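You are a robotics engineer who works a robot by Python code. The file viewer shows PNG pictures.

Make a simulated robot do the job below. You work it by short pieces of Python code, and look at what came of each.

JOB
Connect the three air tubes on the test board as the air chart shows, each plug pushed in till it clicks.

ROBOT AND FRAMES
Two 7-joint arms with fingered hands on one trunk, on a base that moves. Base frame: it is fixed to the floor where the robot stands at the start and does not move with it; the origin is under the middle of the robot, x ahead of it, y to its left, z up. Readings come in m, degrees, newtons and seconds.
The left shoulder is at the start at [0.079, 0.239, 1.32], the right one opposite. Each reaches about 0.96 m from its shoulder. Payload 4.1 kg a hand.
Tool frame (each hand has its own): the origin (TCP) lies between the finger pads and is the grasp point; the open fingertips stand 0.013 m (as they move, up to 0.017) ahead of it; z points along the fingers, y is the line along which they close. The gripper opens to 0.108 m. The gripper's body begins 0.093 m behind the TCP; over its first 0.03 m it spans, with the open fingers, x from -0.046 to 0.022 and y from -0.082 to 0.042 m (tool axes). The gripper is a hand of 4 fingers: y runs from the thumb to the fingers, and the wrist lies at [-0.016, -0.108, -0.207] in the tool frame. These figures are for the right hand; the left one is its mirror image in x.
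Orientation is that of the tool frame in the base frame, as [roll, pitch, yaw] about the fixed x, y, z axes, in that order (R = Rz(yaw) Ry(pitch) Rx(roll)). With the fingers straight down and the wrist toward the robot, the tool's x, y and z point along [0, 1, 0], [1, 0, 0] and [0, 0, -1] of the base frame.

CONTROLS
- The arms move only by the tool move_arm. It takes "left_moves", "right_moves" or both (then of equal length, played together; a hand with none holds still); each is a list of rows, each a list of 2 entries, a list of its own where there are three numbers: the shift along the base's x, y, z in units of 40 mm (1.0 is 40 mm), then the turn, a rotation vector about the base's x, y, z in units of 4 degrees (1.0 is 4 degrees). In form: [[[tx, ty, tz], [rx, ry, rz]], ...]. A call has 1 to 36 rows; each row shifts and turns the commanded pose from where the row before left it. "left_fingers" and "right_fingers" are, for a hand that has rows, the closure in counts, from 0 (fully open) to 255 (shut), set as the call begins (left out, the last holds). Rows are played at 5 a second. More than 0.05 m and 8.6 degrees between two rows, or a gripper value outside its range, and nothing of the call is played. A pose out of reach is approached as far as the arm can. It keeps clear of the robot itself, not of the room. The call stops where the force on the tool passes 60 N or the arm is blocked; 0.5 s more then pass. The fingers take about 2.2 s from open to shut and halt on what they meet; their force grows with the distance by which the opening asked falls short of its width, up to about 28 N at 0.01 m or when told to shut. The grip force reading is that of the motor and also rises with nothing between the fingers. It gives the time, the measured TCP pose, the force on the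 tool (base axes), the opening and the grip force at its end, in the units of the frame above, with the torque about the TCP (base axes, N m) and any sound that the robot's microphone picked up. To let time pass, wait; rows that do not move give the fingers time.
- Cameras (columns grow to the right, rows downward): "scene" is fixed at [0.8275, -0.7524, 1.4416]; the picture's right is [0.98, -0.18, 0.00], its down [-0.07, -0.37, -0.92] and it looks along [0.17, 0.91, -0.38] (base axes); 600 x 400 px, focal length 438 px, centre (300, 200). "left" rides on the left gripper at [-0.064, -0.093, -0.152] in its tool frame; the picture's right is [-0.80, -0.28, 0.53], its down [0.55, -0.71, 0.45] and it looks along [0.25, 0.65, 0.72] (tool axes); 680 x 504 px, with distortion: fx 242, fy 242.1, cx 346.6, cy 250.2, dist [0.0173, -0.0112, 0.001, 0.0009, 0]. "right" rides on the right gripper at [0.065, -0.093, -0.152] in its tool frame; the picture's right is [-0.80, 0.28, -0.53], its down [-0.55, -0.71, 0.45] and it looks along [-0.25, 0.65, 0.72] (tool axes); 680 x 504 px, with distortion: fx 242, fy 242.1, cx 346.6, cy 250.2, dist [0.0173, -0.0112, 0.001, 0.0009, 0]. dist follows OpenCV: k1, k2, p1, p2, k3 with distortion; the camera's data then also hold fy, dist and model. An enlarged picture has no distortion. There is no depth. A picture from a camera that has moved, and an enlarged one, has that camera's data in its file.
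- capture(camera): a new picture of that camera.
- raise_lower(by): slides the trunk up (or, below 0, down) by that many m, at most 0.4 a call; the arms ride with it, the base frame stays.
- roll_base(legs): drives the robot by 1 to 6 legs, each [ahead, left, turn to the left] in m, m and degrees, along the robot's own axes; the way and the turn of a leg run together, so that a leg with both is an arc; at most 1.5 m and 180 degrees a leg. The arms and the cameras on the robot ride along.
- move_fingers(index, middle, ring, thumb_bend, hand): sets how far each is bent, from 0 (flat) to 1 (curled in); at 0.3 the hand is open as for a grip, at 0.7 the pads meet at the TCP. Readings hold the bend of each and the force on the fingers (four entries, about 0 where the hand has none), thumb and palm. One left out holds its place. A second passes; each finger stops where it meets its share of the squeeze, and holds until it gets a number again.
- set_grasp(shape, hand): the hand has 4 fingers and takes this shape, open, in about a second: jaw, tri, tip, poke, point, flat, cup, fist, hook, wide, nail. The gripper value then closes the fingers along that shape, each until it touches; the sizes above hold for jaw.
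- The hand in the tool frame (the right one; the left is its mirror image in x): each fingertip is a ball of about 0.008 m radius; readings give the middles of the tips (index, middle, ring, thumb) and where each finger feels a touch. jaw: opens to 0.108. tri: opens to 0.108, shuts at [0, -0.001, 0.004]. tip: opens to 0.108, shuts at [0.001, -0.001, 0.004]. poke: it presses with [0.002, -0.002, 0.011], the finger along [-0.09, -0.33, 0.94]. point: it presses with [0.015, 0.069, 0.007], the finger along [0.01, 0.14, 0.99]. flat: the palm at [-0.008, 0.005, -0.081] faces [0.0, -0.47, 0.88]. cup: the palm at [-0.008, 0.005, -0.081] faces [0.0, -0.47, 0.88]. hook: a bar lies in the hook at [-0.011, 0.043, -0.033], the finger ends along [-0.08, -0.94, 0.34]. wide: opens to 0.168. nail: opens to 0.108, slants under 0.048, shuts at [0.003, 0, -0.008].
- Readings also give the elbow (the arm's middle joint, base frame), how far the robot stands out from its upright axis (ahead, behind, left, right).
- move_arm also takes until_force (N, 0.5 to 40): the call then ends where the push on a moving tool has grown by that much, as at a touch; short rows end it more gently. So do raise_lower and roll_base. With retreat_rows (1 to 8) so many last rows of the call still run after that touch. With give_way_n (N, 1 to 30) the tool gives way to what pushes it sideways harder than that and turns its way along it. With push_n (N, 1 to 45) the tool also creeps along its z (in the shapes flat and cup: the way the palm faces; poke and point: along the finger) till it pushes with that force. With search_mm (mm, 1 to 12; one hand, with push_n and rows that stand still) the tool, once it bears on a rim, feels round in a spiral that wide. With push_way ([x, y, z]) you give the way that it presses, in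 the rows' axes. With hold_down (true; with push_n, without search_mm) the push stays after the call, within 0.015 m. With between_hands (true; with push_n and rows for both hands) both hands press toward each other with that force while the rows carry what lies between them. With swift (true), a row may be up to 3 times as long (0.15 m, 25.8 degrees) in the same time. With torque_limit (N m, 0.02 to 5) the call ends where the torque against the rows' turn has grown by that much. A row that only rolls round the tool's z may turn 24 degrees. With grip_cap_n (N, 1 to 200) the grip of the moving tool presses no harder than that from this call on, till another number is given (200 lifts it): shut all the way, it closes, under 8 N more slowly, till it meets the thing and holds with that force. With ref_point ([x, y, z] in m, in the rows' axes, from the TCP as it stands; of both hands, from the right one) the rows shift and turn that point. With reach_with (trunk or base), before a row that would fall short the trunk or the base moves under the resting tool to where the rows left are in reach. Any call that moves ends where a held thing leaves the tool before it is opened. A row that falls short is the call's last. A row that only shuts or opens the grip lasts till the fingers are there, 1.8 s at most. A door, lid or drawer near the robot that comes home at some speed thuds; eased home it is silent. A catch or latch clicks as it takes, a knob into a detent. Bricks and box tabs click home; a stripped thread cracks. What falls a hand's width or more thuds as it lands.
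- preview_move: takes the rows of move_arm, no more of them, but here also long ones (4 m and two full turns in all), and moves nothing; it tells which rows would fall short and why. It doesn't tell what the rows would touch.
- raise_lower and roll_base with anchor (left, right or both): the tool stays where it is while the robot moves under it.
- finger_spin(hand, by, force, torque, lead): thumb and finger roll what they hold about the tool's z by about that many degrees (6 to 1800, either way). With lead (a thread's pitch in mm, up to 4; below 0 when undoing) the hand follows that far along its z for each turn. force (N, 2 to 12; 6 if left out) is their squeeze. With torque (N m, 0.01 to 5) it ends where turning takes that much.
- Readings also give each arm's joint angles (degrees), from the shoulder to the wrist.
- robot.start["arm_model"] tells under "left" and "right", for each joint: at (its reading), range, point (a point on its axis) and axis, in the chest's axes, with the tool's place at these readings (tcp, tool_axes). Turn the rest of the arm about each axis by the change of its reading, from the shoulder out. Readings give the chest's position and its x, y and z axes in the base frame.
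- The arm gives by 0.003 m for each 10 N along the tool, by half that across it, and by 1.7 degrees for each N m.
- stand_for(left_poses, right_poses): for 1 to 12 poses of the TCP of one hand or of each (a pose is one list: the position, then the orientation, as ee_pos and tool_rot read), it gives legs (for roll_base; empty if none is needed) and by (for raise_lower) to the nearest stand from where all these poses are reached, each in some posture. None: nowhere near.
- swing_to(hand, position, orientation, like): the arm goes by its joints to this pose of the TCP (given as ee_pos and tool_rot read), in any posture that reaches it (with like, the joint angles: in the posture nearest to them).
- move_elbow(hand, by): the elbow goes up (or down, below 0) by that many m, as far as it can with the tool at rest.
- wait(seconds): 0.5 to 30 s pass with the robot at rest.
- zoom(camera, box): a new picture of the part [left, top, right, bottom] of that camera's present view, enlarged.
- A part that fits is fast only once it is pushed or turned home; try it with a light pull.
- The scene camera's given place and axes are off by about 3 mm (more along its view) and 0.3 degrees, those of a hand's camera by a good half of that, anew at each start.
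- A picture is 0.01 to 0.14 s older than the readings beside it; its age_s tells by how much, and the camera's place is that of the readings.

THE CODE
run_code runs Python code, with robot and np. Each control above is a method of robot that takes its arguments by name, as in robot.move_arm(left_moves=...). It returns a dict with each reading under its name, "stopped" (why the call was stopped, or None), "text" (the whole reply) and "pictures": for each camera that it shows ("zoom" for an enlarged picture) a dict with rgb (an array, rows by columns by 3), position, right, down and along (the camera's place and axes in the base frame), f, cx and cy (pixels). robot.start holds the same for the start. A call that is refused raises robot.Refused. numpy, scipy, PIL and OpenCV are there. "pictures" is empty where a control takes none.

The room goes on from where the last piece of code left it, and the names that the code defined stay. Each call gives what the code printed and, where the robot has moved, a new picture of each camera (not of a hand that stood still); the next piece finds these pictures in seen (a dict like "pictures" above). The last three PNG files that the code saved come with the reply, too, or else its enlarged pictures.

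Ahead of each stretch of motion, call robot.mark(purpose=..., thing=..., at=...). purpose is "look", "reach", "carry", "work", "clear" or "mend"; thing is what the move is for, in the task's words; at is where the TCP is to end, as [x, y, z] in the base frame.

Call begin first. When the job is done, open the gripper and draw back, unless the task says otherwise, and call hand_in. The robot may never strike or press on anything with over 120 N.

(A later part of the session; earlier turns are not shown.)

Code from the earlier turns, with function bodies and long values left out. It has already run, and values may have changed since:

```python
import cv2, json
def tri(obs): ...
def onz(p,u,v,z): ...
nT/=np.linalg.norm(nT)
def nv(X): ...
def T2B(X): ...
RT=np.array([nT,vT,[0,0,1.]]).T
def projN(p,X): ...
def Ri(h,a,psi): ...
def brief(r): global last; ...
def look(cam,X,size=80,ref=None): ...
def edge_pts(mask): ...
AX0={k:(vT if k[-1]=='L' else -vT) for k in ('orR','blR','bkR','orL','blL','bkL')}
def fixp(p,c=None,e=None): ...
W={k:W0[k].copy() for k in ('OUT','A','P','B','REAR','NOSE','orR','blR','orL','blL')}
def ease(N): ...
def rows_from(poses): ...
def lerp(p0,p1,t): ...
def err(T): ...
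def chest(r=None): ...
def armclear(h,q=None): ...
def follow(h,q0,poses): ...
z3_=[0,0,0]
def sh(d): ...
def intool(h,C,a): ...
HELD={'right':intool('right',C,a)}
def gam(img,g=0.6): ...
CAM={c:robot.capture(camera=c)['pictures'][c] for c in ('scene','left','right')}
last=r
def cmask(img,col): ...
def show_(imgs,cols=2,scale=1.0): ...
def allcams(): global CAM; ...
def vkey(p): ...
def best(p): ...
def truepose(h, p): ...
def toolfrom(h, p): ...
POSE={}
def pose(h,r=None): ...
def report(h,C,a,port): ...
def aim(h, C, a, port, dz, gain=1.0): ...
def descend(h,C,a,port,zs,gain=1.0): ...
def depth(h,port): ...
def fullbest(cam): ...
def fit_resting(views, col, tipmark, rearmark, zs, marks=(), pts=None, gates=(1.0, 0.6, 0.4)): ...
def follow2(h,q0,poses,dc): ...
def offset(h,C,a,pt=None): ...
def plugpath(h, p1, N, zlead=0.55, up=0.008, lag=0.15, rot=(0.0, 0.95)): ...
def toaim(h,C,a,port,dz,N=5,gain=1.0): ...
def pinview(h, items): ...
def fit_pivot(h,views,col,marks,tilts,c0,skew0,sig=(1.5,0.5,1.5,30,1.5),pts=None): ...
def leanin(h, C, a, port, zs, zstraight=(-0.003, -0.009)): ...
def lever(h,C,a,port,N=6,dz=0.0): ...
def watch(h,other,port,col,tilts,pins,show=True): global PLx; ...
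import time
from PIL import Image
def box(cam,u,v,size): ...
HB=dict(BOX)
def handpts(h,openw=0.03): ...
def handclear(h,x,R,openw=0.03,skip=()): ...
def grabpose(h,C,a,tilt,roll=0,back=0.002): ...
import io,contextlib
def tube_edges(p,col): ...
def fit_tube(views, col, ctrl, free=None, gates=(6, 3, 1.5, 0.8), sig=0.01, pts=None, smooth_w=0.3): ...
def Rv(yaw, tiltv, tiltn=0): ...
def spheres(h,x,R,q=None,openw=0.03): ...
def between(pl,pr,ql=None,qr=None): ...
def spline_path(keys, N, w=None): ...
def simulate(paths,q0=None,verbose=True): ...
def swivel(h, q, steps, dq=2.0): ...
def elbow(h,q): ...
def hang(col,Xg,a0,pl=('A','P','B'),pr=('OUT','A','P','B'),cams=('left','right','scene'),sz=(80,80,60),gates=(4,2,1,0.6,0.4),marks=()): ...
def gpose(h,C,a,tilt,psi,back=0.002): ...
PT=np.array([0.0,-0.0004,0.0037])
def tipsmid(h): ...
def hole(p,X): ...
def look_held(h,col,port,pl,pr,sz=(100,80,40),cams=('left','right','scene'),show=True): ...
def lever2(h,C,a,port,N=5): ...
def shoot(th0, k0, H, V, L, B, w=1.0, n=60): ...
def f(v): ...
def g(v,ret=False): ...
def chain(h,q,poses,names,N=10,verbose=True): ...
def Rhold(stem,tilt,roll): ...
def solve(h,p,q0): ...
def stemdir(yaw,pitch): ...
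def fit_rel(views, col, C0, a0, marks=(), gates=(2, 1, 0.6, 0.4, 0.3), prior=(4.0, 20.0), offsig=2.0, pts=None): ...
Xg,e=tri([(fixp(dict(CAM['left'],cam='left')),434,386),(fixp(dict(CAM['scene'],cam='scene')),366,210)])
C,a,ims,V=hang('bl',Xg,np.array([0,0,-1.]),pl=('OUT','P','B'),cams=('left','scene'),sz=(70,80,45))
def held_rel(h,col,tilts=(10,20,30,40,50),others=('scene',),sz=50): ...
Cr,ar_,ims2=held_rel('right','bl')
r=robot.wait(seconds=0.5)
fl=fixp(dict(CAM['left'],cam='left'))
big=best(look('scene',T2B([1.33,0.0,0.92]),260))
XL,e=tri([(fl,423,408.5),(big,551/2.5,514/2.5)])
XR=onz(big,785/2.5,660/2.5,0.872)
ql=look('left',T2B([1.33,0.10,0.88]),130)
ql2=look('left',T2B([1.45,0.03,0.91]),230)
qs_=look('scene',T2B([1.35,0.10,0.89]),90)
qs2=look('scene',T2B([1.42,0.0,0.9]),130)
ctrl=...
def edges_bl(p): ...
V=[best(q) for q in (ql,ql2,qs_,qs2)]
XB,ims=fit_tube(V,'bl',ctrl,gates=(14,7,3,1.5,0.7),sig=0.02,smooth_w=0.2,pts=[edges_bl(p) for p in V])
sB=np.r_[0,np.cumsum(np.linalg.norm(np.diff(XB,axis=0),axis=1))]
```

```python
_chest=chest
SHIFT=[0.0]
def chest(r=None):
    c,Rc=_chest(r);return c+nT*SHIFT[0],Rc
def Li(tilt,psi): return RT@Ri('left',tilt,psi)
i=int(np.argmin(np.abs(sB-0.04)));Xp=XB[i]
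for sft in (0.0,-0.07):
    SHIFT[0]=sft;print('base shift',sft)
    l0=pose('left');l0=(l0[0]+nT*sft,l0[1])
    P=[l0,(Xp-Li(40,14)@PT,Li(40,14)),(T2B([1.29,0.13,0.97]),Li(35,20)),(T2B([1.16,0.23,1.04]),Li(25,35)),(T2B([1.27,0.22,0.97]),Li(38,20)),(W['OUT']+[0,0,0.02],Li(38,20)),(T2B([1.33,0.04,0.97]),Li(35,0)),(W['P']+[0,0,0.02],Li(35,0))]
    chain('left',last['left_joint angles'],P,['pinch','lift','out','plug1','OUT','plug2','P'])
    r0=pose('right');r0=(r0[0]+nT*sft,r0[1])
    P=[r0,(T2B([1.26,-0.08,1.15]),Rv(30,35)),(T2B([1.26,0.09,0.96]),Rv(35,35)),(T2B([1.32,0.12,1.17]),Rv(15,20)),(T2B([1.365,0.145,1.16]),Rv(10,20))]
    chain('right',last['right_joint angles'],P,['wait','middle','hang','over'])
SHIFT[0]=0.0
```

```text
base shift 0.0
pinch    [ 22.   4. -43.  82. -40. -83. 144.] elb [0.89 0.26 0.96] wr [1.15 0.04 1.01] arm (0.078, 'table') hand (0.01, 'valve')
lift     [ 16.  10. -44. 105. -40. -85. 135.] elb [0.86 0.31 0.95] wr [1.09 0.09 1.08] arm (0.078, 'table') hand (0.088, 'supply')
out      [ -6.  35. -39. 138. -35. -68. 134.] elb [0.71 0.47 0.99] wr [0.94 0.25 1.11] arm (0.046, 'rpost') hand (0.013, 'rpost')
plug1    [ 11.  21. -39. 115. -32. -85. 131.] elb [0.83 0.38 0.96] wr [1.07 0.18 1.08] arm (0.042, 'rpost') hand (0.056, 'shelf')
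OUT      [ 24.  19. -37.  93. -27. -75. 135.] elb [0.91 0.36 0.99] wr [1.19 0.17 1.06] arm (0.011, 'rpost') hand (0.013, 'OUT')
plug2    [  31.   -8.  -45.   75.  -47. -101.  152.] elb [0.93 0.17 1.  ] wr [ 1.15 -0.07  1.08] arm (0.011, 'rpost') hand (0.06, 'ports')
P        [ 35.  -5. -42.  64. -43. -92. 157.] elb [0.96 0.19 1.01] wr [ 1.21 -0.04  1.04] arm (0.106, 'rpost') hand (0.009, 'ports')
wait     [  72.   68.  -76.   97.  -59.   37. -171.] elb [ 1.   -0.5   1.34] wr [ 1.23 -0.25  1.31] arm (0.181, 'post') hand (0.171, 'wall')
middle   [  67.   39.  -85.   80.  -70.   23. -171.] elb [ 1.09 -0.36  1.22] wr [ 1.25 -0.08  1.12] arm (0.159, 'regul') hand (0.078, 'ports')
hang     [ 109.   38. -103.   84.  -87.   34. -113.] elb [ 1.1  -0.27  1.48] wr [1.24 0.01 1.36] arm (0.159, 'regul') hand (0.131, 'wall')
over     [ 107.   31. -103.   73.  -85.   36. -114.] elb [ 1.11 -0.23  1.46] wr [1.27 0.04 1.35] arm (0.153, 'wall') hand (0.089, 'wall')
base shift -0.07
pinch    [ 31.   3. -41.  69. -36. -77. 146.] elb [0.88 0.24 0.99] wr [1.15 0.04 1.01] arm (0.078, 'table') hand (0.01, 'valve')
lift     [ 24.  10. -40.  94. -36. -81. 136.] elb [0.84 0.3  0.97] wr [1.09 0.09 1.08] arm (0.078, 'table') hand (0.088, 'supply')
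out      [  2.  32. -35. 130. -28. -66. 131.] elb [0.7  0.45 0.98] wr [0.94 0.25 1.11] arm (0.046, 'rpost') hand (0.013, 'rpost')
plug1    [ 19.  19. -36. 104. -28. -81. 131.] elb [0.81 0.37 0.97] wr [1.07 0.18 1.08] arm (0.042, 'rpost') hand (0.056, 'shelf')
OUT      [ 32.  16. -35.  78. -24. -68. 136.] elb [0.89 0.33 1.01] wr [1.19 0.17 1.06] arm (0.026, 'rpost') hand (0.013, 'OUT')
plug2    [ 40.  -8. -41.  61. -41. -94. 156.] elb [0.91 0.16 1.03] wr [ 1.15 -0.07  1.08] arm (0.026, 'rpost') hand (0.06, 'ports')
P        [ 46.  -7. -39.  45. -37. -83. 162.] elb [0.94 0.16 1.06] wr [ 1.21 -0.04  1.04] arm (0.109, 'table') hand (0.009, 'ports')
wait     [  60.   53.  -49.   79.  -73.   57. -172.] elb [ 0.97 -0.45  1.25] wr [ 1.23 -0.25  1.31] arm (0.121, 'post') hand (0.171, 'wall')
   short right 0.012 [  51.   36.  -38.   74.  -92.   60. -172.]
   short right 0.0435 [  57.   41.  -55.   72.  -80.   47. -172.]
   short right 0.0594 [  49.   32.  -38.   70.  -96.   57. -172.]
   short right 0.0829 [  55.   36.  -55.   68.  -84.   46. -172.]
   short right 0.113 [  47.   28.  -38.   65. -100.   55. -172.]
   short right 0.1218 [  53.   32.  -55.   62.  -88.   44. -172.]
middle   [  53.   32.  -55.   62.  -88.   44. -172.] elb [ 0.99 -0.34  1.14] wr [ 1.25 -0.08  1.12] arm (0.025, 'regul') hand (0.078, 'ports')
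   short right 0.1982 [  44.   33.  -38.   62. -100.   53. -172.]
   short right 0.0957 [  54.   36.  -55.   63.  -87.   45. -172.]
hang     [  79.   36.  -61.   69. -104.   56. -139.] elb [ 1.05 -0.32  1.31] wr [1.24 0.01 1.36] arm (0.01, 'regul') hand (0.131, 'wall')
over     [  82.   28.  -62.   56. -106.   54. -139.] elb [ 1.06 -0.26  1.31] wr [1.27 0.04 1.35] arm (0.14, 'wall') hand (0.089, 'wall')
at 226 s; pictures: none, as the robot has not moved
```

```python
allcams();qo=best(look('scene',T2B([1.4,0.02,1.03]),170));qo2=best(look('left',T2B([1.39,0.11,1.0]),240))
ctrl=[[1.3866,0.1122,0.94],[1.39,0.115,1.0],[1.395,0.105,1.07],[1.40,0.06,1.12],[1.40,-0.01,1.125],[1.395,-0.06,1.075],[1.39,-0.073,1.0],[1.3861,-0.0698,0.938]]
qo3=best(box('right',40,335,220))
XO,ims=fit_tube([qo,qo2,qo3],'or',ctrl,gates=(14,7,3,1.5,0.7),sig=0.02,smooth_w=0.1)
print(np.round([nv(X) for X in XO[::25]],3));ON=np.array([nv(X) for X in XO[::4]])
def rodsim(X0,pins,T=4.0,B=8e-4,mu=0.6,dt=8e-4,extra=()):
    # X0: nodes in the table frame; pins: {node: f(t)->point or None}
    X=X0.copy();n=len(X);ds=np.linalg.norm(np.diff(X,axis=0),axis=1).mean();V=np.zeros_like(X);m=np.ones(n);m[[1,2,-2,-3]]=1.6
    rad=np.full(n,0.003);rad[[1,2,-2,-3]]=0.006
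    bx=[HB[k] for k in ('table','board','supply','valve','wall')]+[([1.37,-0.26,0.85],[1.40,-0.054,0.89])]
    cyl=[(nv(W[k]),0.0083,nv(W[k])[2]+(0.025 if k in ('A','REAR')+tuple(extra) else 0)) for k in ('OUT','A','P','B','REAR','NOSE')]
    out=[]
    for it in range(int(T/dt)):
        t=it*dt;D2=X[2:]-2*X[1:-1]+X[:-2];D2[[0,1,-1,-2]]*=1.3;F=np.zeros_like(X);F[2:]-=D2;F[1:-1]+=2*D2;F[:-2]-=D2
        V+=dt*(9.81*B*F/ds**4/m[:,None]+[0,0,-9.81]);V*=1-6*dt;Y=X+V*dt;w=1/m
        for k,f in pins.items():
            p=f(t)
            if p is not None: Y[k]=p;w=w.copy();w[k]=0
        d=np.diff(Y,axis=0);L=np.linalg.norm(d,axis=1);u=d/L[:,None];off=-w[1:-1]*np.sum(u[1:]*u[:-1],axis=1)
        lam=np.linalg.solve(np.diag(w[1:]+w[:-1]+1e-6)+np.diag(off,1)+np.diag(off,-1),L-ds);Y[:-1]+=(w[:-1]*lam)[:,None]*u;Y[1:]-=(w[1:]*lam)[:,None]*u
        Cn=np.zeros_like(Y)
        for lo,hi in bx:
            dd=Y-np.clip(Y,lo,hi);l=np.linalg.norm(dd,axis=1);h=(l<rad)&(l>0);Cn[h]+=dd[h]*((rad[h]-l[h])/l[h])[:,None]
        for c,r_,top in cyl:
            dd=Y-np.c_[np.full(n,c[0]),np.full(n,c[1]),np.minimum(Y[:,2],top-r_)];l=np.linalg.norm(dd,axis=1);h=l<r_+0.004;Cn[h]+=dd[h]*((r_+0.004-l[h])/l[h])[:,None]
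        if it%2==0:
            dd=Y[:,None]-ON[None];l=np.linalg.norm(dd,axis=2);j=l.argmin(1);l=l[np.arange(n),j];h=l<0.009;Cn[h]+=0.3*dd[np.arange(n),j][h]*((0.009-l[h])/l[h])[:,None]
        c=np.linalg.norm(Cn,axis=1);h=c>0
        if h.any():
            nn=Cn[h]/c[h,None];dx=(Y-X)[h];dtg=dx-nn*np.sum(dx*nn,axis=1)[:,None];lt=np.linalg.norm(dtg,axis=1)+1e-12
            Y[h]+=Cn[h]-dtg*np.minimum(1,mu*c[h]/lt)[:,None]
        V=(Y-X)/dt;X=Y
        if it%int(0.5/dt)==0: out.append(X.copy())
    return out+[X]
def resample(P,n=41):
    s=np.r_[0,np.cumsum(np.linalg.norm(np.diff(P,axis=0),axis=1))];t=np.linspace(0,s[-1],n);return np.c_[[np.interp(t,s,P[:,k]) for k in range(3)]].T
Pn=np.array([nv(X) for X in XB]);P0=resample(np.r_[[Pn[0]+0.0385*np.array([-0.92,0.07,-0.35])],Pn,[Pn[-1]+0.0385*np.array([-0.8,-0.1,-0.5])]])
def along(keys,T0,T1):
    K=np.array(keys);s=np.r_[0,np.cumsum(np.linalg.norm(np.diff(K,axis=0),axis=1))];s/=s[-1]
    return lambda t:np.array([np.interp(np.clip((t-T0)/(T1-T0),0,1),s,K[:,k]) for k in range(3)])
def plotrods(RODS,name=None):
    img=np.full((700,1500,3),255,np.uint8)
    f1=lambda P:np.c_[(0.4-P[:,1])*900+10,(1.55-P[:,0])*900+10];f2=lambda P:np.c_[(0.4-P[:,1])*900+760,(1.4-P[:,2])*900+10]
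    for k in ('table','board','supply','valve','rear','nose'):
        B_=np.array(HB[k],float)
        for f in (f1,f2): q=f(B_).astype(int);cv2.rectangle(img,tuple(map(int,q[0])),tuple(map(int,q[1])),(150,150,150),1)
    for f in (f1,f2):
        cv2.polylines(img,[f(ON).astype(np.int32)],False,(255,128,0),2)
        for i,X in enumerate(RODS):
            g=int(200*(1-i/max(1,len(RODS)-1)));cv2.polylines(img,[f(X).astype(np.int32)],False,(g,g,255),2);cv2.circle(img,tuple(map(int,f(X)[len(X)//2])),4,(255,0,0),-1)
    return img
imgs=[]
for keys in ([P0[6],[1.32,0.112,0.95],[1.27,0.14,1.04],[1.21,0.19,1.13]],[P0[6],[1.31,0.112,0.94],[1.22,0.14,0.99],[1.15,0.19,1.02]]):
    RODS=rodsim(P0,{6:along(keys,0.5,3.3)},T=4.2);X=RODS[-1];tg=X[21]-X[19];print('middle',np.round(X[20],3),np.round(tg/np.linalg.norm(tg),2),'far plug',np.round(X[-3],3));imgs.append(plotrods(RODS))
show_(imgs,1)
```

```text
[[ 1.388  0.111  0.94 ]
 [ 1.386  0.115  0.978]
 [ 1.389  0.118  1.015]
 [ 1.395  0.114  1.053]
 [ 1.398  0.098  1.09 ]
 [ 1.399  0.069  1.117]
 [ 1.401  0.034  1.123]
 [ 1.403  0.     1.11 ]
 [ 1.403 -0.025  1.091]
 [ 1.401 -0.041  1.066]
 [ 1.397 -0.055  1.036]
 [ 1.393 -0.064  1.001]
 [ 1.387 -0.07   0.964]]
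middle [1.208 0.26  0.958] [-0.01  0.43 -0.9 ] far plug [1.206 0.339 0.734]
middle [1.138 0.3   0.871] [-0.06  0.52 -0.85] far plug [1.131 0.338 0.637]
at 226 s; pictures: p053.png
```

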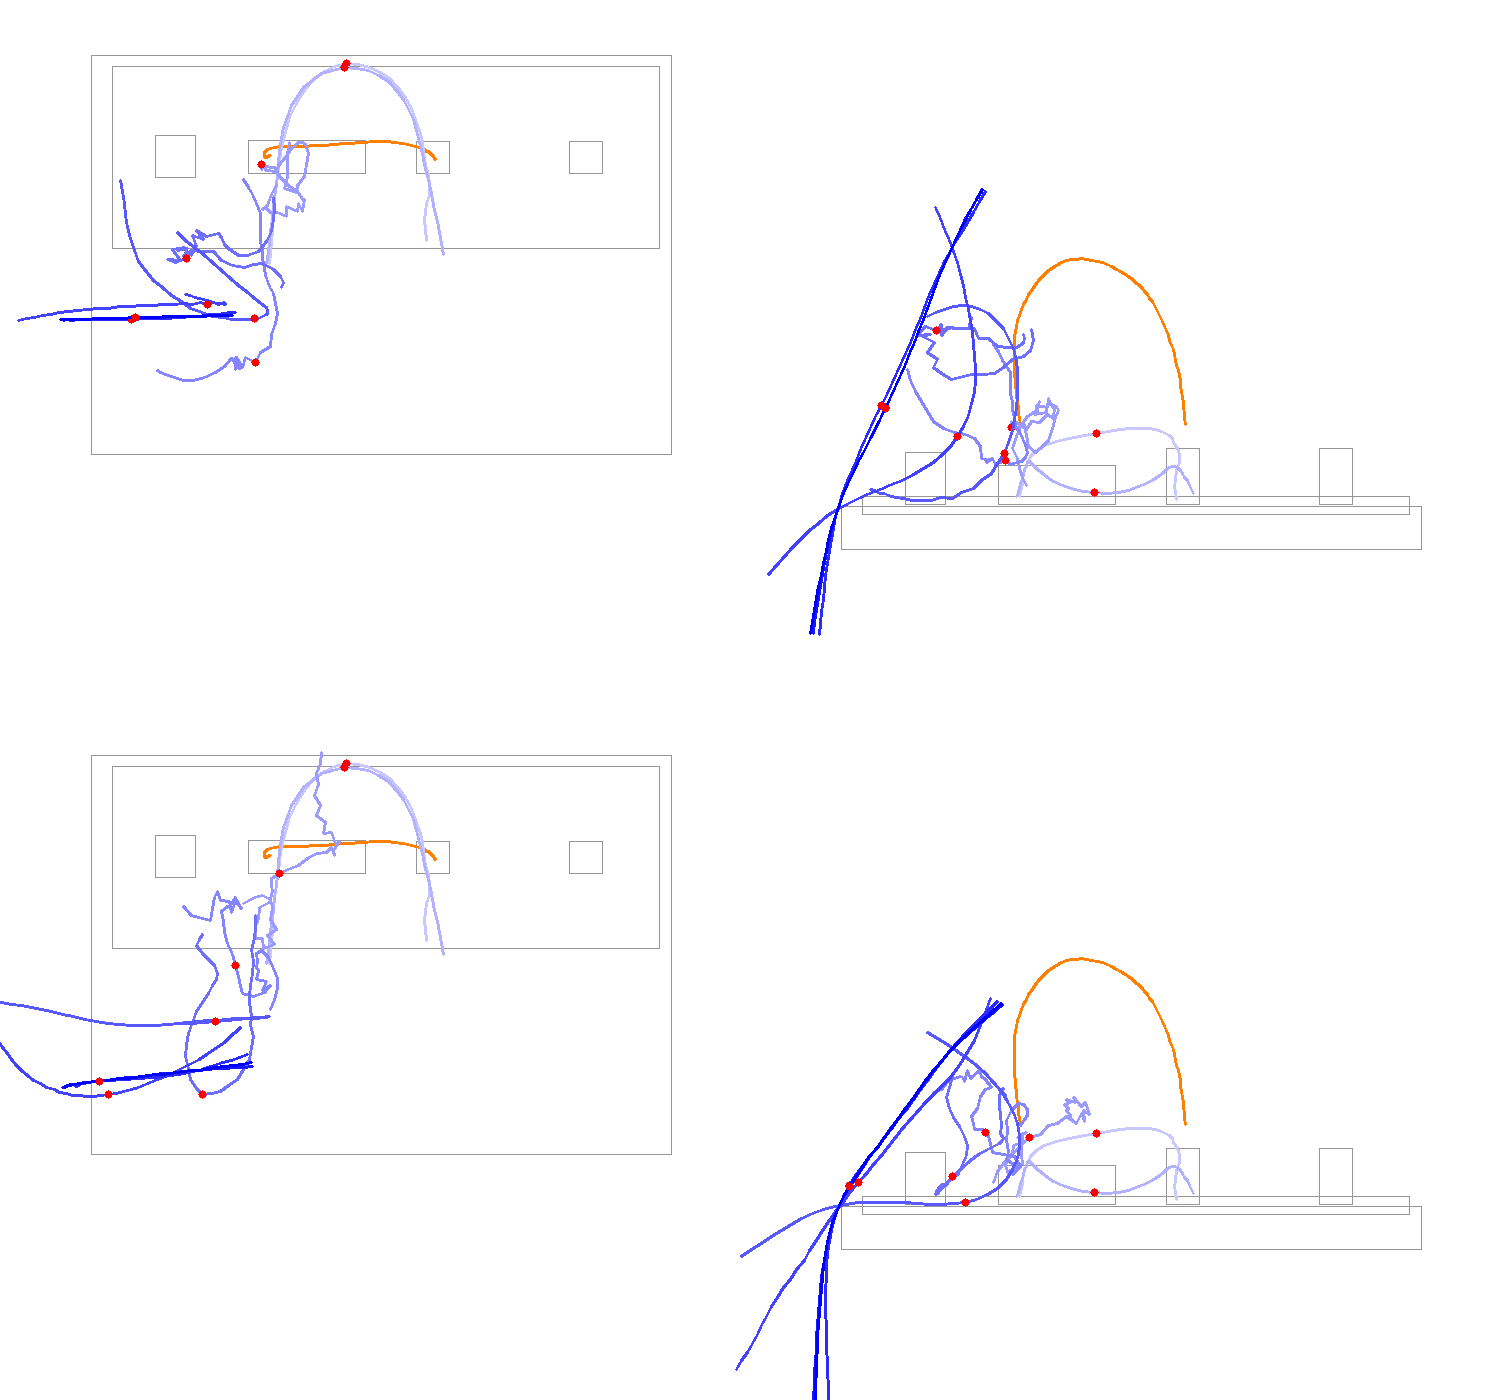

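```python
imgs=[];t0=time.time()
for keys in ([P0[6],[1.32,0.112,0.95],[1.27,0.14,1.04],[1.21,0.19,1.13]],[P0[6],[1.31,0.112,0.94],[1.22,0.14,0.99],[1.15,0.19,1.02]]):
    RODS=rodsim(P0,{6:along(keys,0.5,2.5)},T=3.1,B=1.3e-3,dt=2.5e-4);X=RODS[-1];tg=X[21]-X[19];print('middle',np.round(X[20],3),np.round(tg/np.linalg.norm(tg),2),'far plug',np.round(X[-3],3));imgs.append(plotrods(RODS))
print(time.time()-t0);show_(imgs,1)
```

```text
middle [1.244 0.131 0.957] [ 0.27 -0.48 -0.84] far plug [ 1.336 -0.054  0.866]
middle [1.309 0.139 0.938] [ 0.87 -0.37 -0.32] far plug [ 1.385 -0.046  0.896]
36.71496629714966
at 226 s; pictures: p054.png
```

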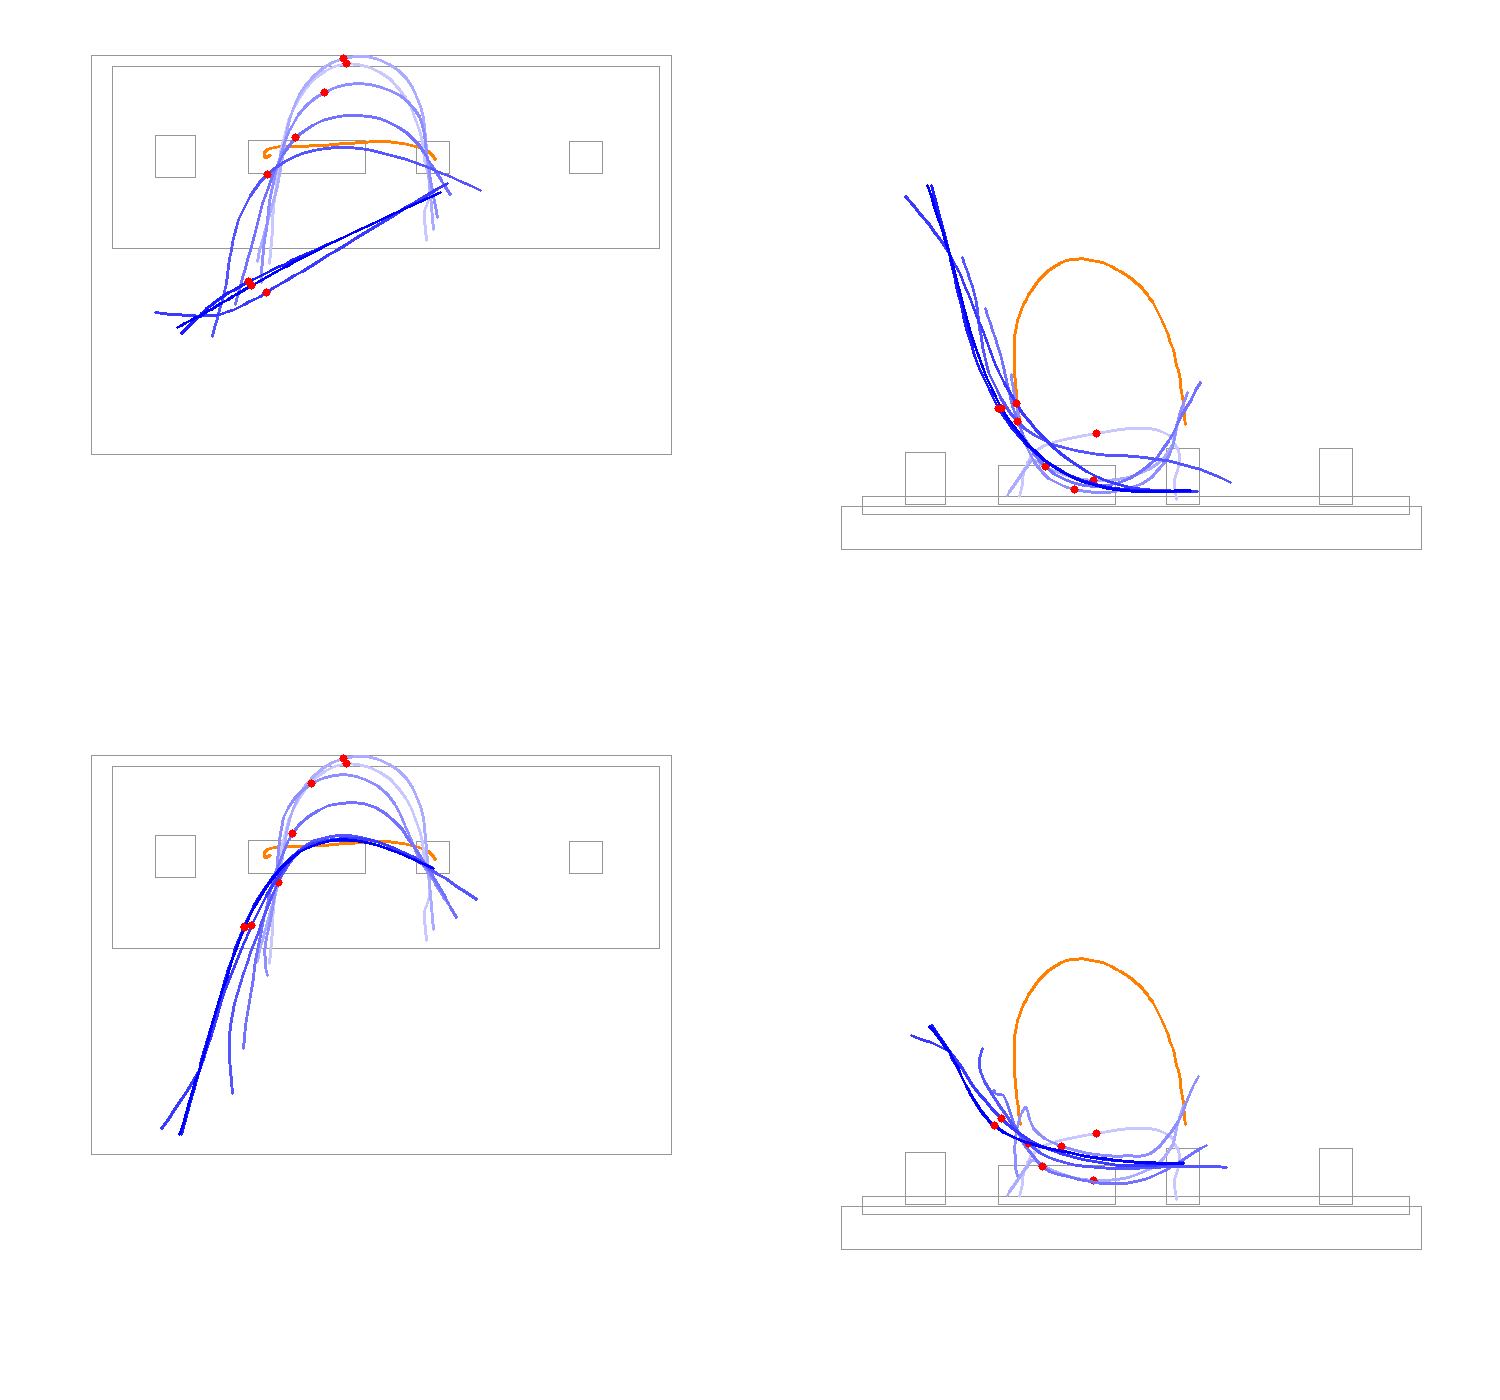

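```python
def Rft(f,t):
    # fingers along f, closing line across the tube direction t (table frame in, base out)
    f=np.array(f,float);f/=np.linalg.norm(f);y=np.cross(f,t);y/=np.linalg.norm(y)
    if y[0]<0:y=-y
    return RT@np.array([np.cross(y,f),y,f]).T
i=int(np.argmin(np.abs(sB-0.038)));Xp=XB[i];tg=XB[i+3]-XB[i-3];tg/=np.linalg.norm(tg)
RLp=Li(48,10);dn=RLp[:,2]-tg*(tg@RLp[:,2]);dn/=np.linalg.norm(dn)
gl=(Xp+dn*0.0008-RLp@PT,RLp);pre=(gl[0]-dn*0.035-T2B([0.01,0,0]),RLp)
pl_=spline_path([pose('left'),pre,gl],16,w=[0.68,0.32])
Rw=Rft([0.3,0.72,-0.62],[0.27,-0.48,-0.84]);wt=(T2B([1.26,-0.12,1.09]),Rw)
r0=pose('right');pr_=spline_path([r0,(T2B([1.28,-0.09,1.24]),lerp(r0,wt,0.5)[1]),wt],24);pl_=[pl_[0]]*4+pl_+[pl_[-1]]*4
qs=simulate({'left':pl_,'right':pr_});print(np.round(np.array(qs['right'])[::4]))
print('max turn',np.linalg.norm(np.array([r_[1] for r_ in rows_from(pr_)]),axis=1).max()*4)
q1={h:qs[h][-1] for h in qs}
out=(T2B([1.215,0.21,1.14]),Li(22,25))
pl2=spline_path([gl,(T2B([1.32,0.112,0.955]),Li(44,12)),(T2B([1.27,0.145,1.045]),Li(34,18)),out],18)
qs=simulate({'left':pl2,'right':[wt]*19},q1);q2={h:qs[h][-1] for h in qs}
gm=(T2B([1.255,0.125,0.955]),Rw)
qs=simulate({'left':[out]*11,'right':[lerp(wt,gm,t) for t in ease(10)]},q2);print(np.round(np.array(qs['right'])[::2]))
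```

```text
left end q [ 25.   1. -42.  80. -36. -91. 139.] arm (0.084, 'rpost') hand (0.014, 'valve', 0) max dq 4.8
right end q [  45.   73.  -53.  124. -164.   27.  -67.] arm (0.107, 'post') hand (0.165, 'wall', 6) max dq 9.8
between ((0.097, 53, 12), 24)
[[ 126.   38.  -93.  105. -136.   91. -117.]
 [ 122.   44.  -91.  112. -136.   88. -110.]
 [ 115.   55.  -89.  122. -138.   82.  -99.]
 [ 104.   66.  -87.  129. -144.   69.  -86.]
 [  90.   74.  -85.  131. -155.   53.  -71.]
 [  64.   77.  -68.  129. -164.   38.  -64.]
 [  45.   73.  -53.  124. -164.   27.  -67.]]
max turn 4.967319691239392
left end q [ 13.  20. -37. 138. -35. -91. 123.] arm (0.068, 'rpost') hand (0.033, 'ports', 0) max dq 4.7
right end q [  45.   73.  -53.  124. -164.   27.  -67.] arm (0.107, 'post') hand (0.184, 'regul', 51) max dq 0.0
between ((0.096, 53, 12), 1)
left end q [ 13.  20. -37. 138. -35. -91. 123.] arm (0.068, 'rpost') hand (0.055, 'rpost', 41) max dq 0.0
right end q [  13.    6.  -24.  102. -164.   37. -137.] arm (-0.066, 'regul') hand (0.087, 'table', 12) max dq 10.8
between ((0.113, 18, 52), 10)
[[  45.   73.  -53.  124. -164.   27.  -67.]
 [  41.   66.  -50.  123. -164.   32.  -72.]
 [  34.   52.  -43.  120. -164.   37.  -85.]
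 [  24.   34.  -35.  114. -164.   40. -105.]
 [  17.   16.  -27.  107. -164.   39. -125.]
 [  13.    6.  -24.  102. -164.   37. -137.]]
at 226 s; pictures: none, as the robot has not moved
```

```python
for yaw,tv,tn in ((10,35,0),(15,35,0),(20,35,0),(15,25,0),(20,25,0),(20,30,10),(25,30,10),(15,40,-5)):
    Rw=Rv(yaw,tv,tn);wt=(T2B([1.27,-0.10,1.10]),Rw);gm=(T2B([1.255,0.125,0.955]),Rw)
    pr_=spline_path([r0,(T2B([1.29,-0.07,1.25]),lerp(r0,wt,0.5)[1]),wt],20)+[lerp(wt,gm,t) for t in ease(10)][1:]
    with contextlib.redirect_stdout(io.StringIO()) as f: qq=follow('right',last['right_joint angles'],pr_)
    print(yaw,tv,tn,'wait',np.round(qq[20]),'pinch',np.round(qq[-1]),'elb',np.round(elbow('right',qq[-1]),2),min(armclear('right',q) for q in qq),'skew',round(float(np.degrees(np.arcsin(nv(Rw[:,1])@[0.27,-0.48,-0.84])))),between(out,gm,q2['left'],qq[-1]),'SHORT' if f.getvalue() else '')
```

```text
10 35 0 wait [  78.   72.  -88.  104.  -88.   22. -130.] pinch [  69.   35.  -80.   95. -139.   37.  -84.] elb [ 1.1  -0.33  1.23] (0.174, 'table') skew 11 (0.067, 18, 52) 
15 35 0 wait [  74.   71.  -85.  102.  -76.   24. -147.] pinch [  71.   36.  -84.   92. -132.   30.  -92.] elb [ 1.1  -0.33  1.24] (0.174, 'table') skew 8 (0.074, 18, 52) 
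20 35 0 wait [  71.   70.  -81.   99.  -67.   27. -160.] pinch [  75.   36.  -90.   88. -121.   22. -101.] elb [ 1.11 -0.32  1.26] (0.174, 'table') skew 5 (0.081, 18, 52) 
15 25 0 wait [  82.   70.  -88.  104.  -92.   30. -132.] pinch [  76.   33.  -85.   93. -133.   40.  -92.] elb [ 1.12 -0.3   1.27] (0.19, 'table') skew 8 (0.047, 18, 52) 
20 25 0 wait [  80.   69.  -88.  102.  -83.   30. -146.] pinch [  77.   33.  -88.   90. -127.   35. -100.] elb [ 1.12 -0.3   1.27] (0.19, 'table') skew 5 (0.054, 18, 52) 
20 30 10 wait [  80.   72.  -95.  105.  -78.   11. -153.] pinch [  65.   36.  -77.   96. -145.   34.  -97.] elb [ 1.09 -0.34  1.21] (0.153, 'regul') skew -3 (0.084, 18, 52) 
25 30 10 wait [  71.   72.  -85.  102.  -66.   17. -172.] pinch [  66.   36.  -78.   92. -135.   27. -108.] elb [ 1.09 -0.34  1.21] (0.158, 'regul') skew -6 (0.092, 18, 52) 
15 40 -5 wait [  69.   70.  -79.   98.  -67.   28. -153.] pinch [  75.   36.  -90.   87. -118.   21.  -97.] elb [ 1.11 -0.33  1.26] (0.17, 'post') skew 12 (0.085, 18, 52)
at 226 s; pictures: none, as the robot has not moved
```

```python
Rw=Rv(12,24);wt=(T2B([1.27,-0.11,1.10]),Rw)
pr_=spline_path([r0,(T2B([1.29,-0.075,1.25]),lerp(r0,wt,0.5)[1]),wt],22)
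pl_=spline_path([pose('left'),pre,gl],18,w=[0.66,0.34]);pl_=[pl_[0]]*4+pl_
qs=simulate({'left':pl_,'right':pr_})
robot.mark(purpose='mend',thing='fallen blue tube: pinch it behind its left plug',at=[float(v) for v in gl[0]])
r=robot.move_arm(left_moves=rows_from(pl_),right_moves=rows_from(pr_),right_fingers=195);brief(r);err({'left':gl,'right':wt})
def tube_check(h,col,ctrl,X,pins,cams,sz,pts=None,gates=(6,3,1.5,0.7)):
    allcams();V=[]
    for c,s in zip(cams,sz):
        q=look(c,X,s)
        if c!='scene':
            if pins.get(c): pinview(c,[(k,look(c,W[k],70)) for k in pins[c]])
            POSE[c]=(last,toolfrom(c,q))
        V.append(best(q))
    XX,ims=fit_tube(V,col,ctrl,gates=gates,sig=0.015,smooth_w=0.4,pts=[edges_bl(p) for p in V] if col=='bl' else (None if pts is None else [pts(p) for p in V]))
    x,R=pose(h);L=(XX-x)@R;i=int(np.argmin(np.linalg.norm(L-PT,axis=1)));i=min(max(i,2),len(L)-3);t=L[i+2]-L[i-2];t/=np.linalg.norm(t);d=L[i]-PT;d-=t*(d@t)
    o=np.array([0,0,1.])-t*t[2];o[1]=0;o/=np.linalg.norm(o)
    print(h,'tube beyond the pinch line by %.1f mm, across %.1f mm; direction in tool'%(d@o*1000,d[1]*1000),np.round(t,2))
    return XX,ims
XX,ims=tube_check('left','bl',[nv(X) for X in XB[0:75:18]],Xp,{'left':('P','B'),'right':('OUT','P','B')},('left','right','scene'),(170,120,80))
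show_(ims,3,0.95)
```

```text
left end q [ 25.   1. -42.  80. -36. -91. 139.] arm (0.084, 'rpost') hand (0.014, 'valve', 0) max dq 4.4
right end q [  84.   71.  -89.  105.  -97.   31. -125.] arm (0.207, 'post') hand (0.162, 'wall', 6) max dq 4.2
between ((0.094, 53, 0), 22)
t 231.2 stopped: None | base [0.6416, 0.1528, 11.5] chest z 1.3142
  left nv [1.3361 0.1054 0.8904] q [24.9, 1.0, -41.5, 80.2, -36.3, -90.7, 139.0] elb [0.912 0.238 0.975]
     F [-0.2, -0.2, 0.5] T [0.0, -0.01, -0.01] w 0.0228 gf 0.0 ff [0.0, 0.1, 0.0, 0.0, 0.0, 0.1] tips [-0.0002, 0.0193, 0.0047] [0.0013, -0.02, 0.0038]
  right nv [ 1.2689 -0.1107  1.099 ] q [82.2, 70.3, -87.3, 105.6, -98.9, 32.4, -123.8] elb [ 1.005 -0.492  1.386]
     F [-0.5, -1.4, 0.0] T [0.04, 0.01, -0.03] w 0.0253 gf 0.1 ff [0.0, 0.1, 0.1, 0.0, 0.0, 0.0] tips [-0.0001, 0.0205, 0.004] [-0.0012, -0.0213, 0.0039]
  + left joints allow a turn about the tool's z of : [360.0, -30.0]
  + right joints allow a turn about the tool's z of : [360.0, -10.0]
  err left [-0.1 -1.5  0.9] mm [-0.02 -0.1  -0.24] deg
  err right [-1.1 -0.7 -1. ] mm [ 0.04 -0.18 -0.12] deg
left pinned by ['P', 'B'] [-0.8   0.02 -0.91 -0.02  0.11  0.02]
right pinned by ['OUT', 'P', 'B'] [-0.13 -0.14 -0.07 -0.01  0.03 -0.01]
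left tube beyond the pinch line by -0.7 mm, across 2.2 mm; direction in tool [-0.93  0.1   0.37]
at 231 s; pictures: scene, right, left, p055.png
```

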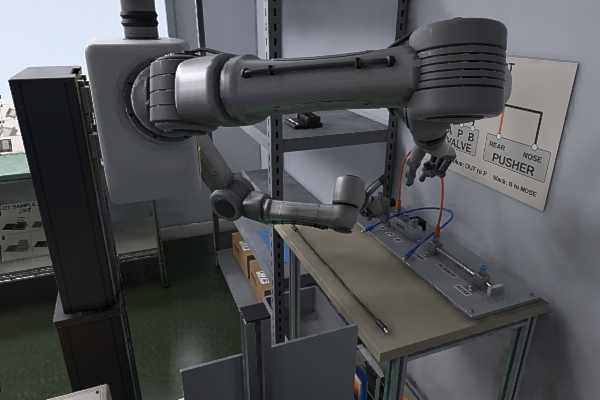

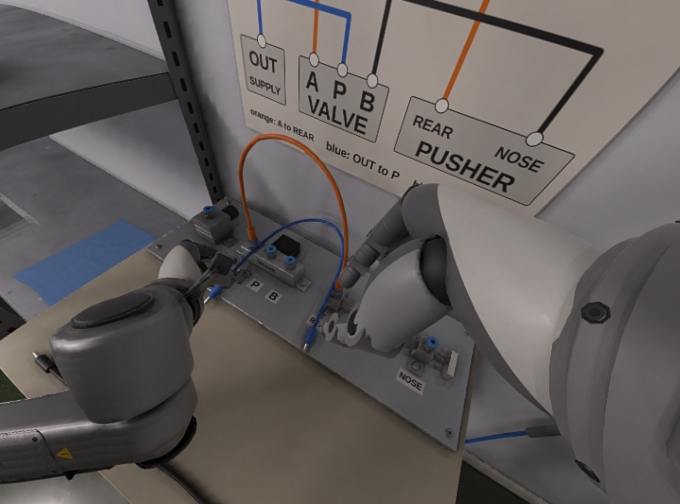

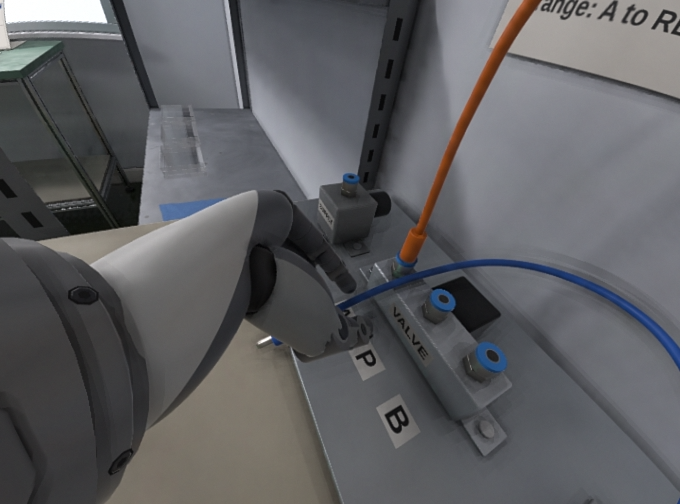

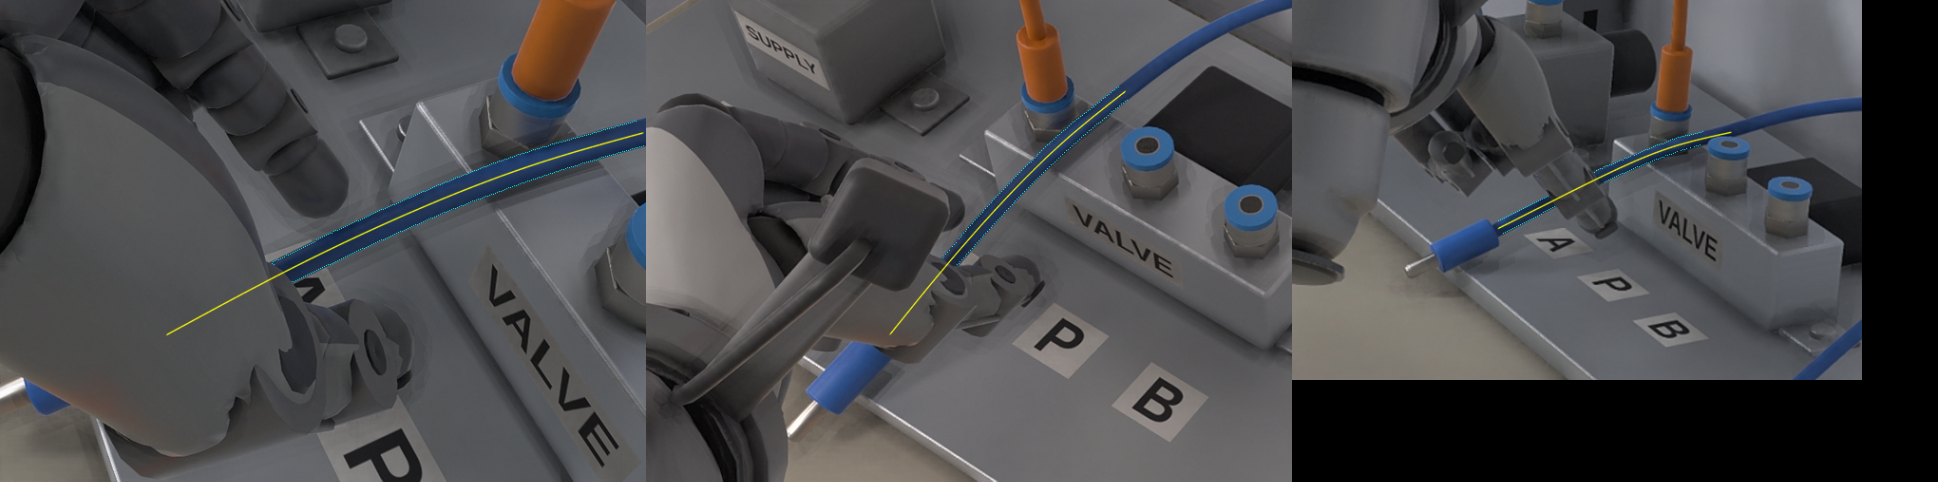

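```python
g0=pose('left');out=(T2B([1.195,0.195,1.125]),Li(26,30))
pl2=spline_path([g0,(T2B([1.318,0.111,0.955]),Li(45,12)),(T2B([1.262,0.14,1.04]),Li(36,19)),out],22)
qs=simulate({'left':pl2})
r=robot.move_arm(left_moves=[sh(g0[1][:,1]*0.001),sh(z3_),sh(z3_)],left_fingers=255,grip_cap_n=10);brief(r)
allcams();im1=gam(look('left',g0[0]+g0[1]@PT,110)['rgb'],0.7);im2=gam(look('scene',g0[0],60)['rgb'],0.7);show_([im1,im2],2)
```

```text
left end q [ 11.  21. -38. 142. -32. -92. 119.] arm (0.075, 'rpost') hand (0.027, 'valve', 0) max dq 4.0
between ((0.093, 53, 0), 1)
t 233.9 stopped: None | base [0.6416, 0.1528, 11.5] chest z 1.3142
  left nv [1.3362 0.1081 0.8899] q [24.8, 1.2, -41.3, 80.4, -36.2, -90.6, 138.8] elb [0.912 0.241 0.977]
     F [-0.1, -0.9, 0.7] T [-0.01, 0.0, -0.02] w 0.0 gf 9.8 ff [0.1, 0.0, 0.0, 0.0, 0.1, 0.0] tips [-0.0013, 0.0105, 0.0059] [-0.0011, -0.008, 0.0053]
  right nv [ 1.2688 -0.1106  1.0991] q [82.2, 70.2, -87.3, 105.6, -98.8, 32.4, -123.8] elb [ 1.005 -0.492  1.386]
     F [-0.7, -1.2, -0.6] T [0.03, -0.01, -0.02] w 0.0253 gf 0.1 ff [0.1, 0.0, 0.0, 0.1, 0.0, 0.0] tips [-0.0001, 0.0205, 0.004] [-0.0012, -0.0213, 0.0039]
  + left_mean force : [-0.48, 0.0, 0.53]
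  + right_mean force : [-0.17, -0.14, 0.07]
  + left joints allow a turn about the tool's z of : [360.0, -30.0]
at 234 s; pictures: scene, left, p056.png
```

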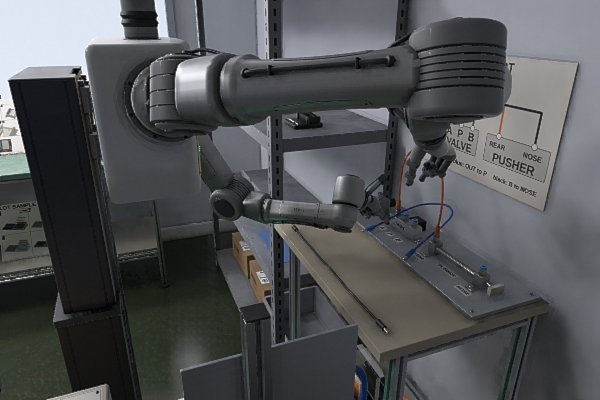

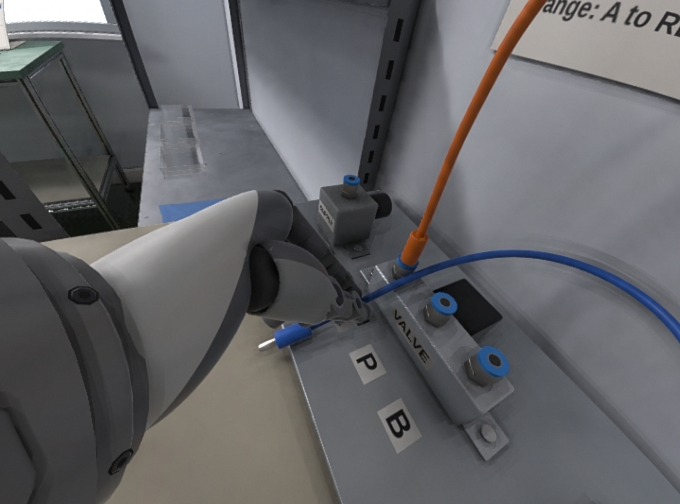

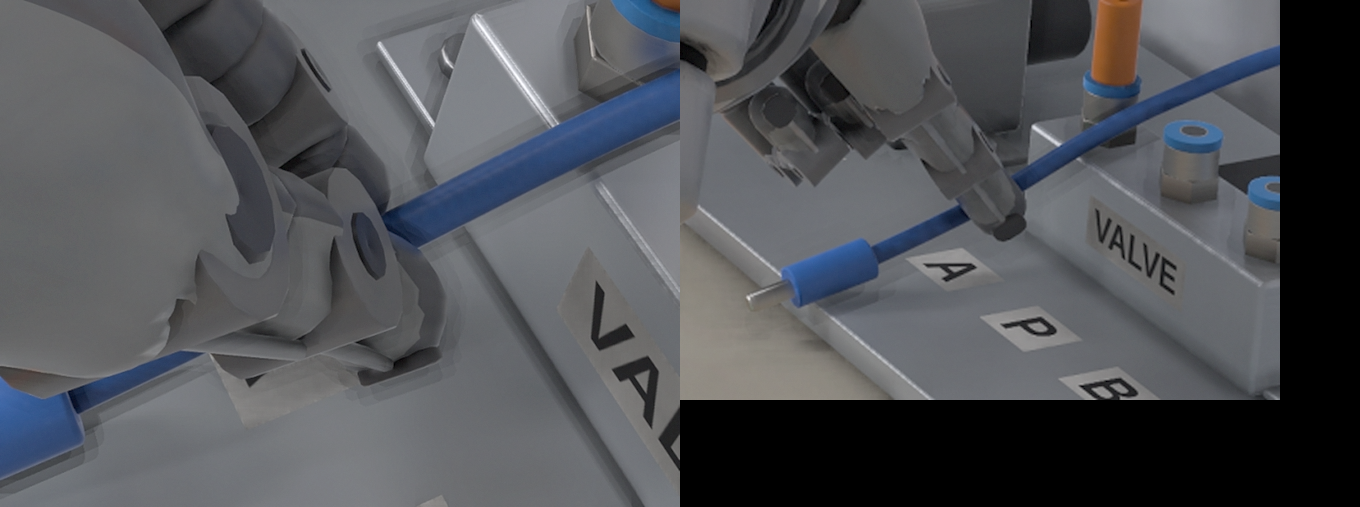

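```python
g0=pose('left');out=(T2B([1.2,0.195,1.115]),Li(26,30))
pl2=spline_path([g0,(T2B([1.318,0.111,0.955]),Li(45,12)),(T2B([1.265,0.14,1.035]),Li(36,19)),out],22)
qs=simulate({'left':pl2})
robot.mark(purpose='mend',thing='blue tube: draw it out of the orange loop',at=[float(v) for v in out[0]])
r=robot.move_arm(left_moves=rows_from(pl2));brief(r)
allcams();show_([gam(look('scene',T2B([1.3,0.08,0.98]),200)['rgb'],0.75),gam(CAM['right']['rgb'],0.75)],2)
```

```text
left end q [ 10.  21. -39. 140. -32. -89. 121.] arm (0.074, 'rpost') hand (0.026, 'valve', 0) max dq 3.9
between ((0.095, 53, 0), 1)
t 238.8 stopped: None | base [0.6416, 0.1528, 11.5] chest z 1.3142
  left nv [1.2004 0.1952 1.114 ] q [9.8, 21.3, -39.1, 139.5, -33.0, -89.4, 120.8] elb [0.819 0.383 0.96 ]
     F [-0.8, -0.6, 0.1] T [-0.02, 0.01, -0.02] w 0.0 gf 10.7 ff [0.0, 0.0, 0.0, 0.0, 0.0, 0.0] tips [-0.0013, 0.0105, 0.0059] [-0.0012, -0.0068, 0.0054]
  right nv [ 1.2686 -0.1097  1.0988] q [82.2, 70.2, -87.3, 105.5, -98.7, 32.3, -124.0] elb [ 1.007 -0.493  1.384]
     F [0.0, -0.5, -0.2] T [-0.01, -0.01, -0.02] w 0.0253 gf 0.0 ff [0.1, 0.0, 0.1, 0.1, 0.0, 0.0] tips [-0.0001, 0.0205, 0.004] [-0.0012, -0.0213, 0.0039]
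  + left joints allow a turn about the tool's z of : [170.0, -40.0]
at 239 s; pictures: scene, left, p057.png
```

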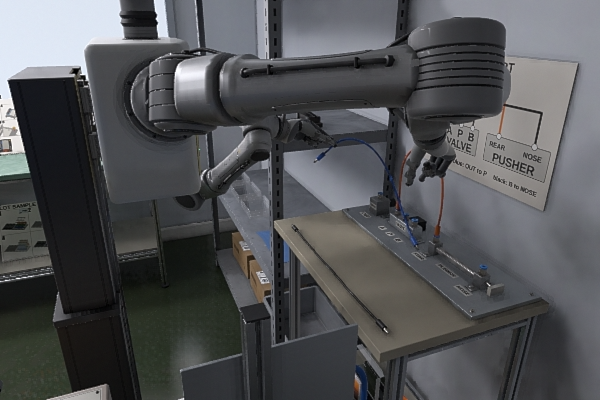

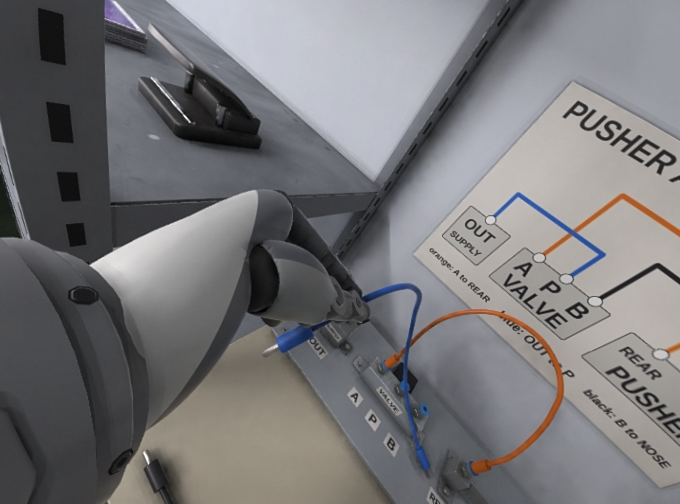

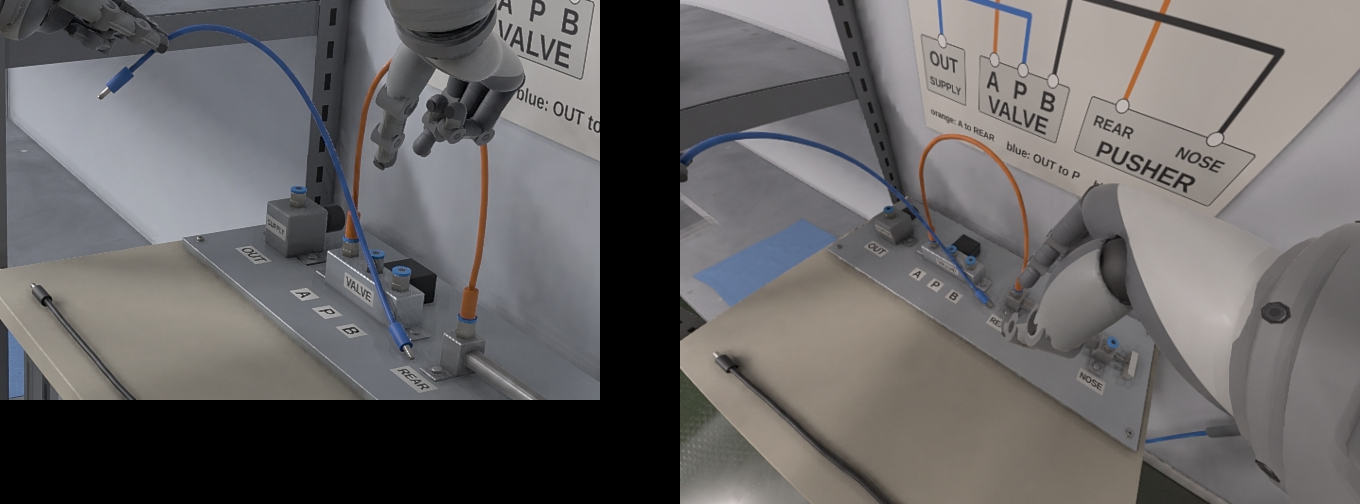

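```python
pinview('left',[(k,look('left',W[k],70)) for k in ('B',)]);pinview('right',[(k,look('right',W[k],70)) for k in ('OUT','B','NOSE')])
qs_=look('scene',T2B([1.3,0.08,0.98]),200);sv=best(qs_);fr=best(dict(look('right',T2B([1.3,0.1,1.03]),300)))
Xf,e=tri([(sv,400,335),(fixp(dict(CAM['right'],cam='right')),302,297),(fixp(dict(CAM['left'],cam='left')),422,459)]);print('far plug',nv(Xf),e)
xl,Rl=pose('left');Xl=nv(xl+Rl@[0,0.001,0.004])
ctrl=[Xl,[1.245,0.18,1.135],[1.29,0.15,1.11],[1.32,0.11,1.05],[1.34,0.07,0.98],[1.345,0.03,0.925],nv(Xf)+[0,0.009,0.009]]
V=[sv,fr,best(look('left',T2B([1.31,0.11,1.03]),260)),best(look('scene',T2B([1.31,0.11,1.04]),90))]
XB,ims=fit_tube(V,'bl',ctrl,gates=(25,12,6,3,1.5,0.7),sig=0.03,smooth_w=0.1,pts=[edges_bl(p) for p in V])
sB=np.r_[0,np.cumsum(np.linalg.norm(np.diff(XB,axis=0),axis=1))];sB=0.487-0.0125-(sB[-1]-sB)
for X,s_ in list(zip(XB,sB))[::18]: print(round(s_,3),np.round(nv(X),4))
show_(ims,2)
```

```text
left pinned by ['B'] [-0.3  -0.5  -0.2  -0.08  0.09 -0.1 ]
right pinned by ['OUT', 'B', 'NOSE'] [ 0.27  0.23  0.37  0.08 -0.08  0.07]
far plug [ 1.3572 -0.0165  0.8713] [1.5, 1.9, 1.3]
0.054 [1.2023 0.1917 1.1132]
0.08 [1.2257 0.1863 1.1211]
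0.105 [1.2499 0.1801 1.1241]
0.132 [1.2748 0.1726 1.1187]
0.16 [1.2987 0.1648 1.1059]
0.189 [1.3197 0.1573 1.0871]
0.219 [1.3371 0.1496 1.0641]
0.249 [1.3507 0.1407 1.039 ]
0.278 [1.3604 0.1299 1.0134]
0.308 [1.3667 0.1169 0.988 ]
0.337 [1.3704 0.1016 0.9632]
0.367 [1.3721 0.0837 0.9394]
0.396 [1.3715 0.0633 0.918 ]
0.426 [1.3686 0.0404 0.9002]
0.455 [1.3637 0.0155 0.8856]
at 239 s; pictures: p058.png
```

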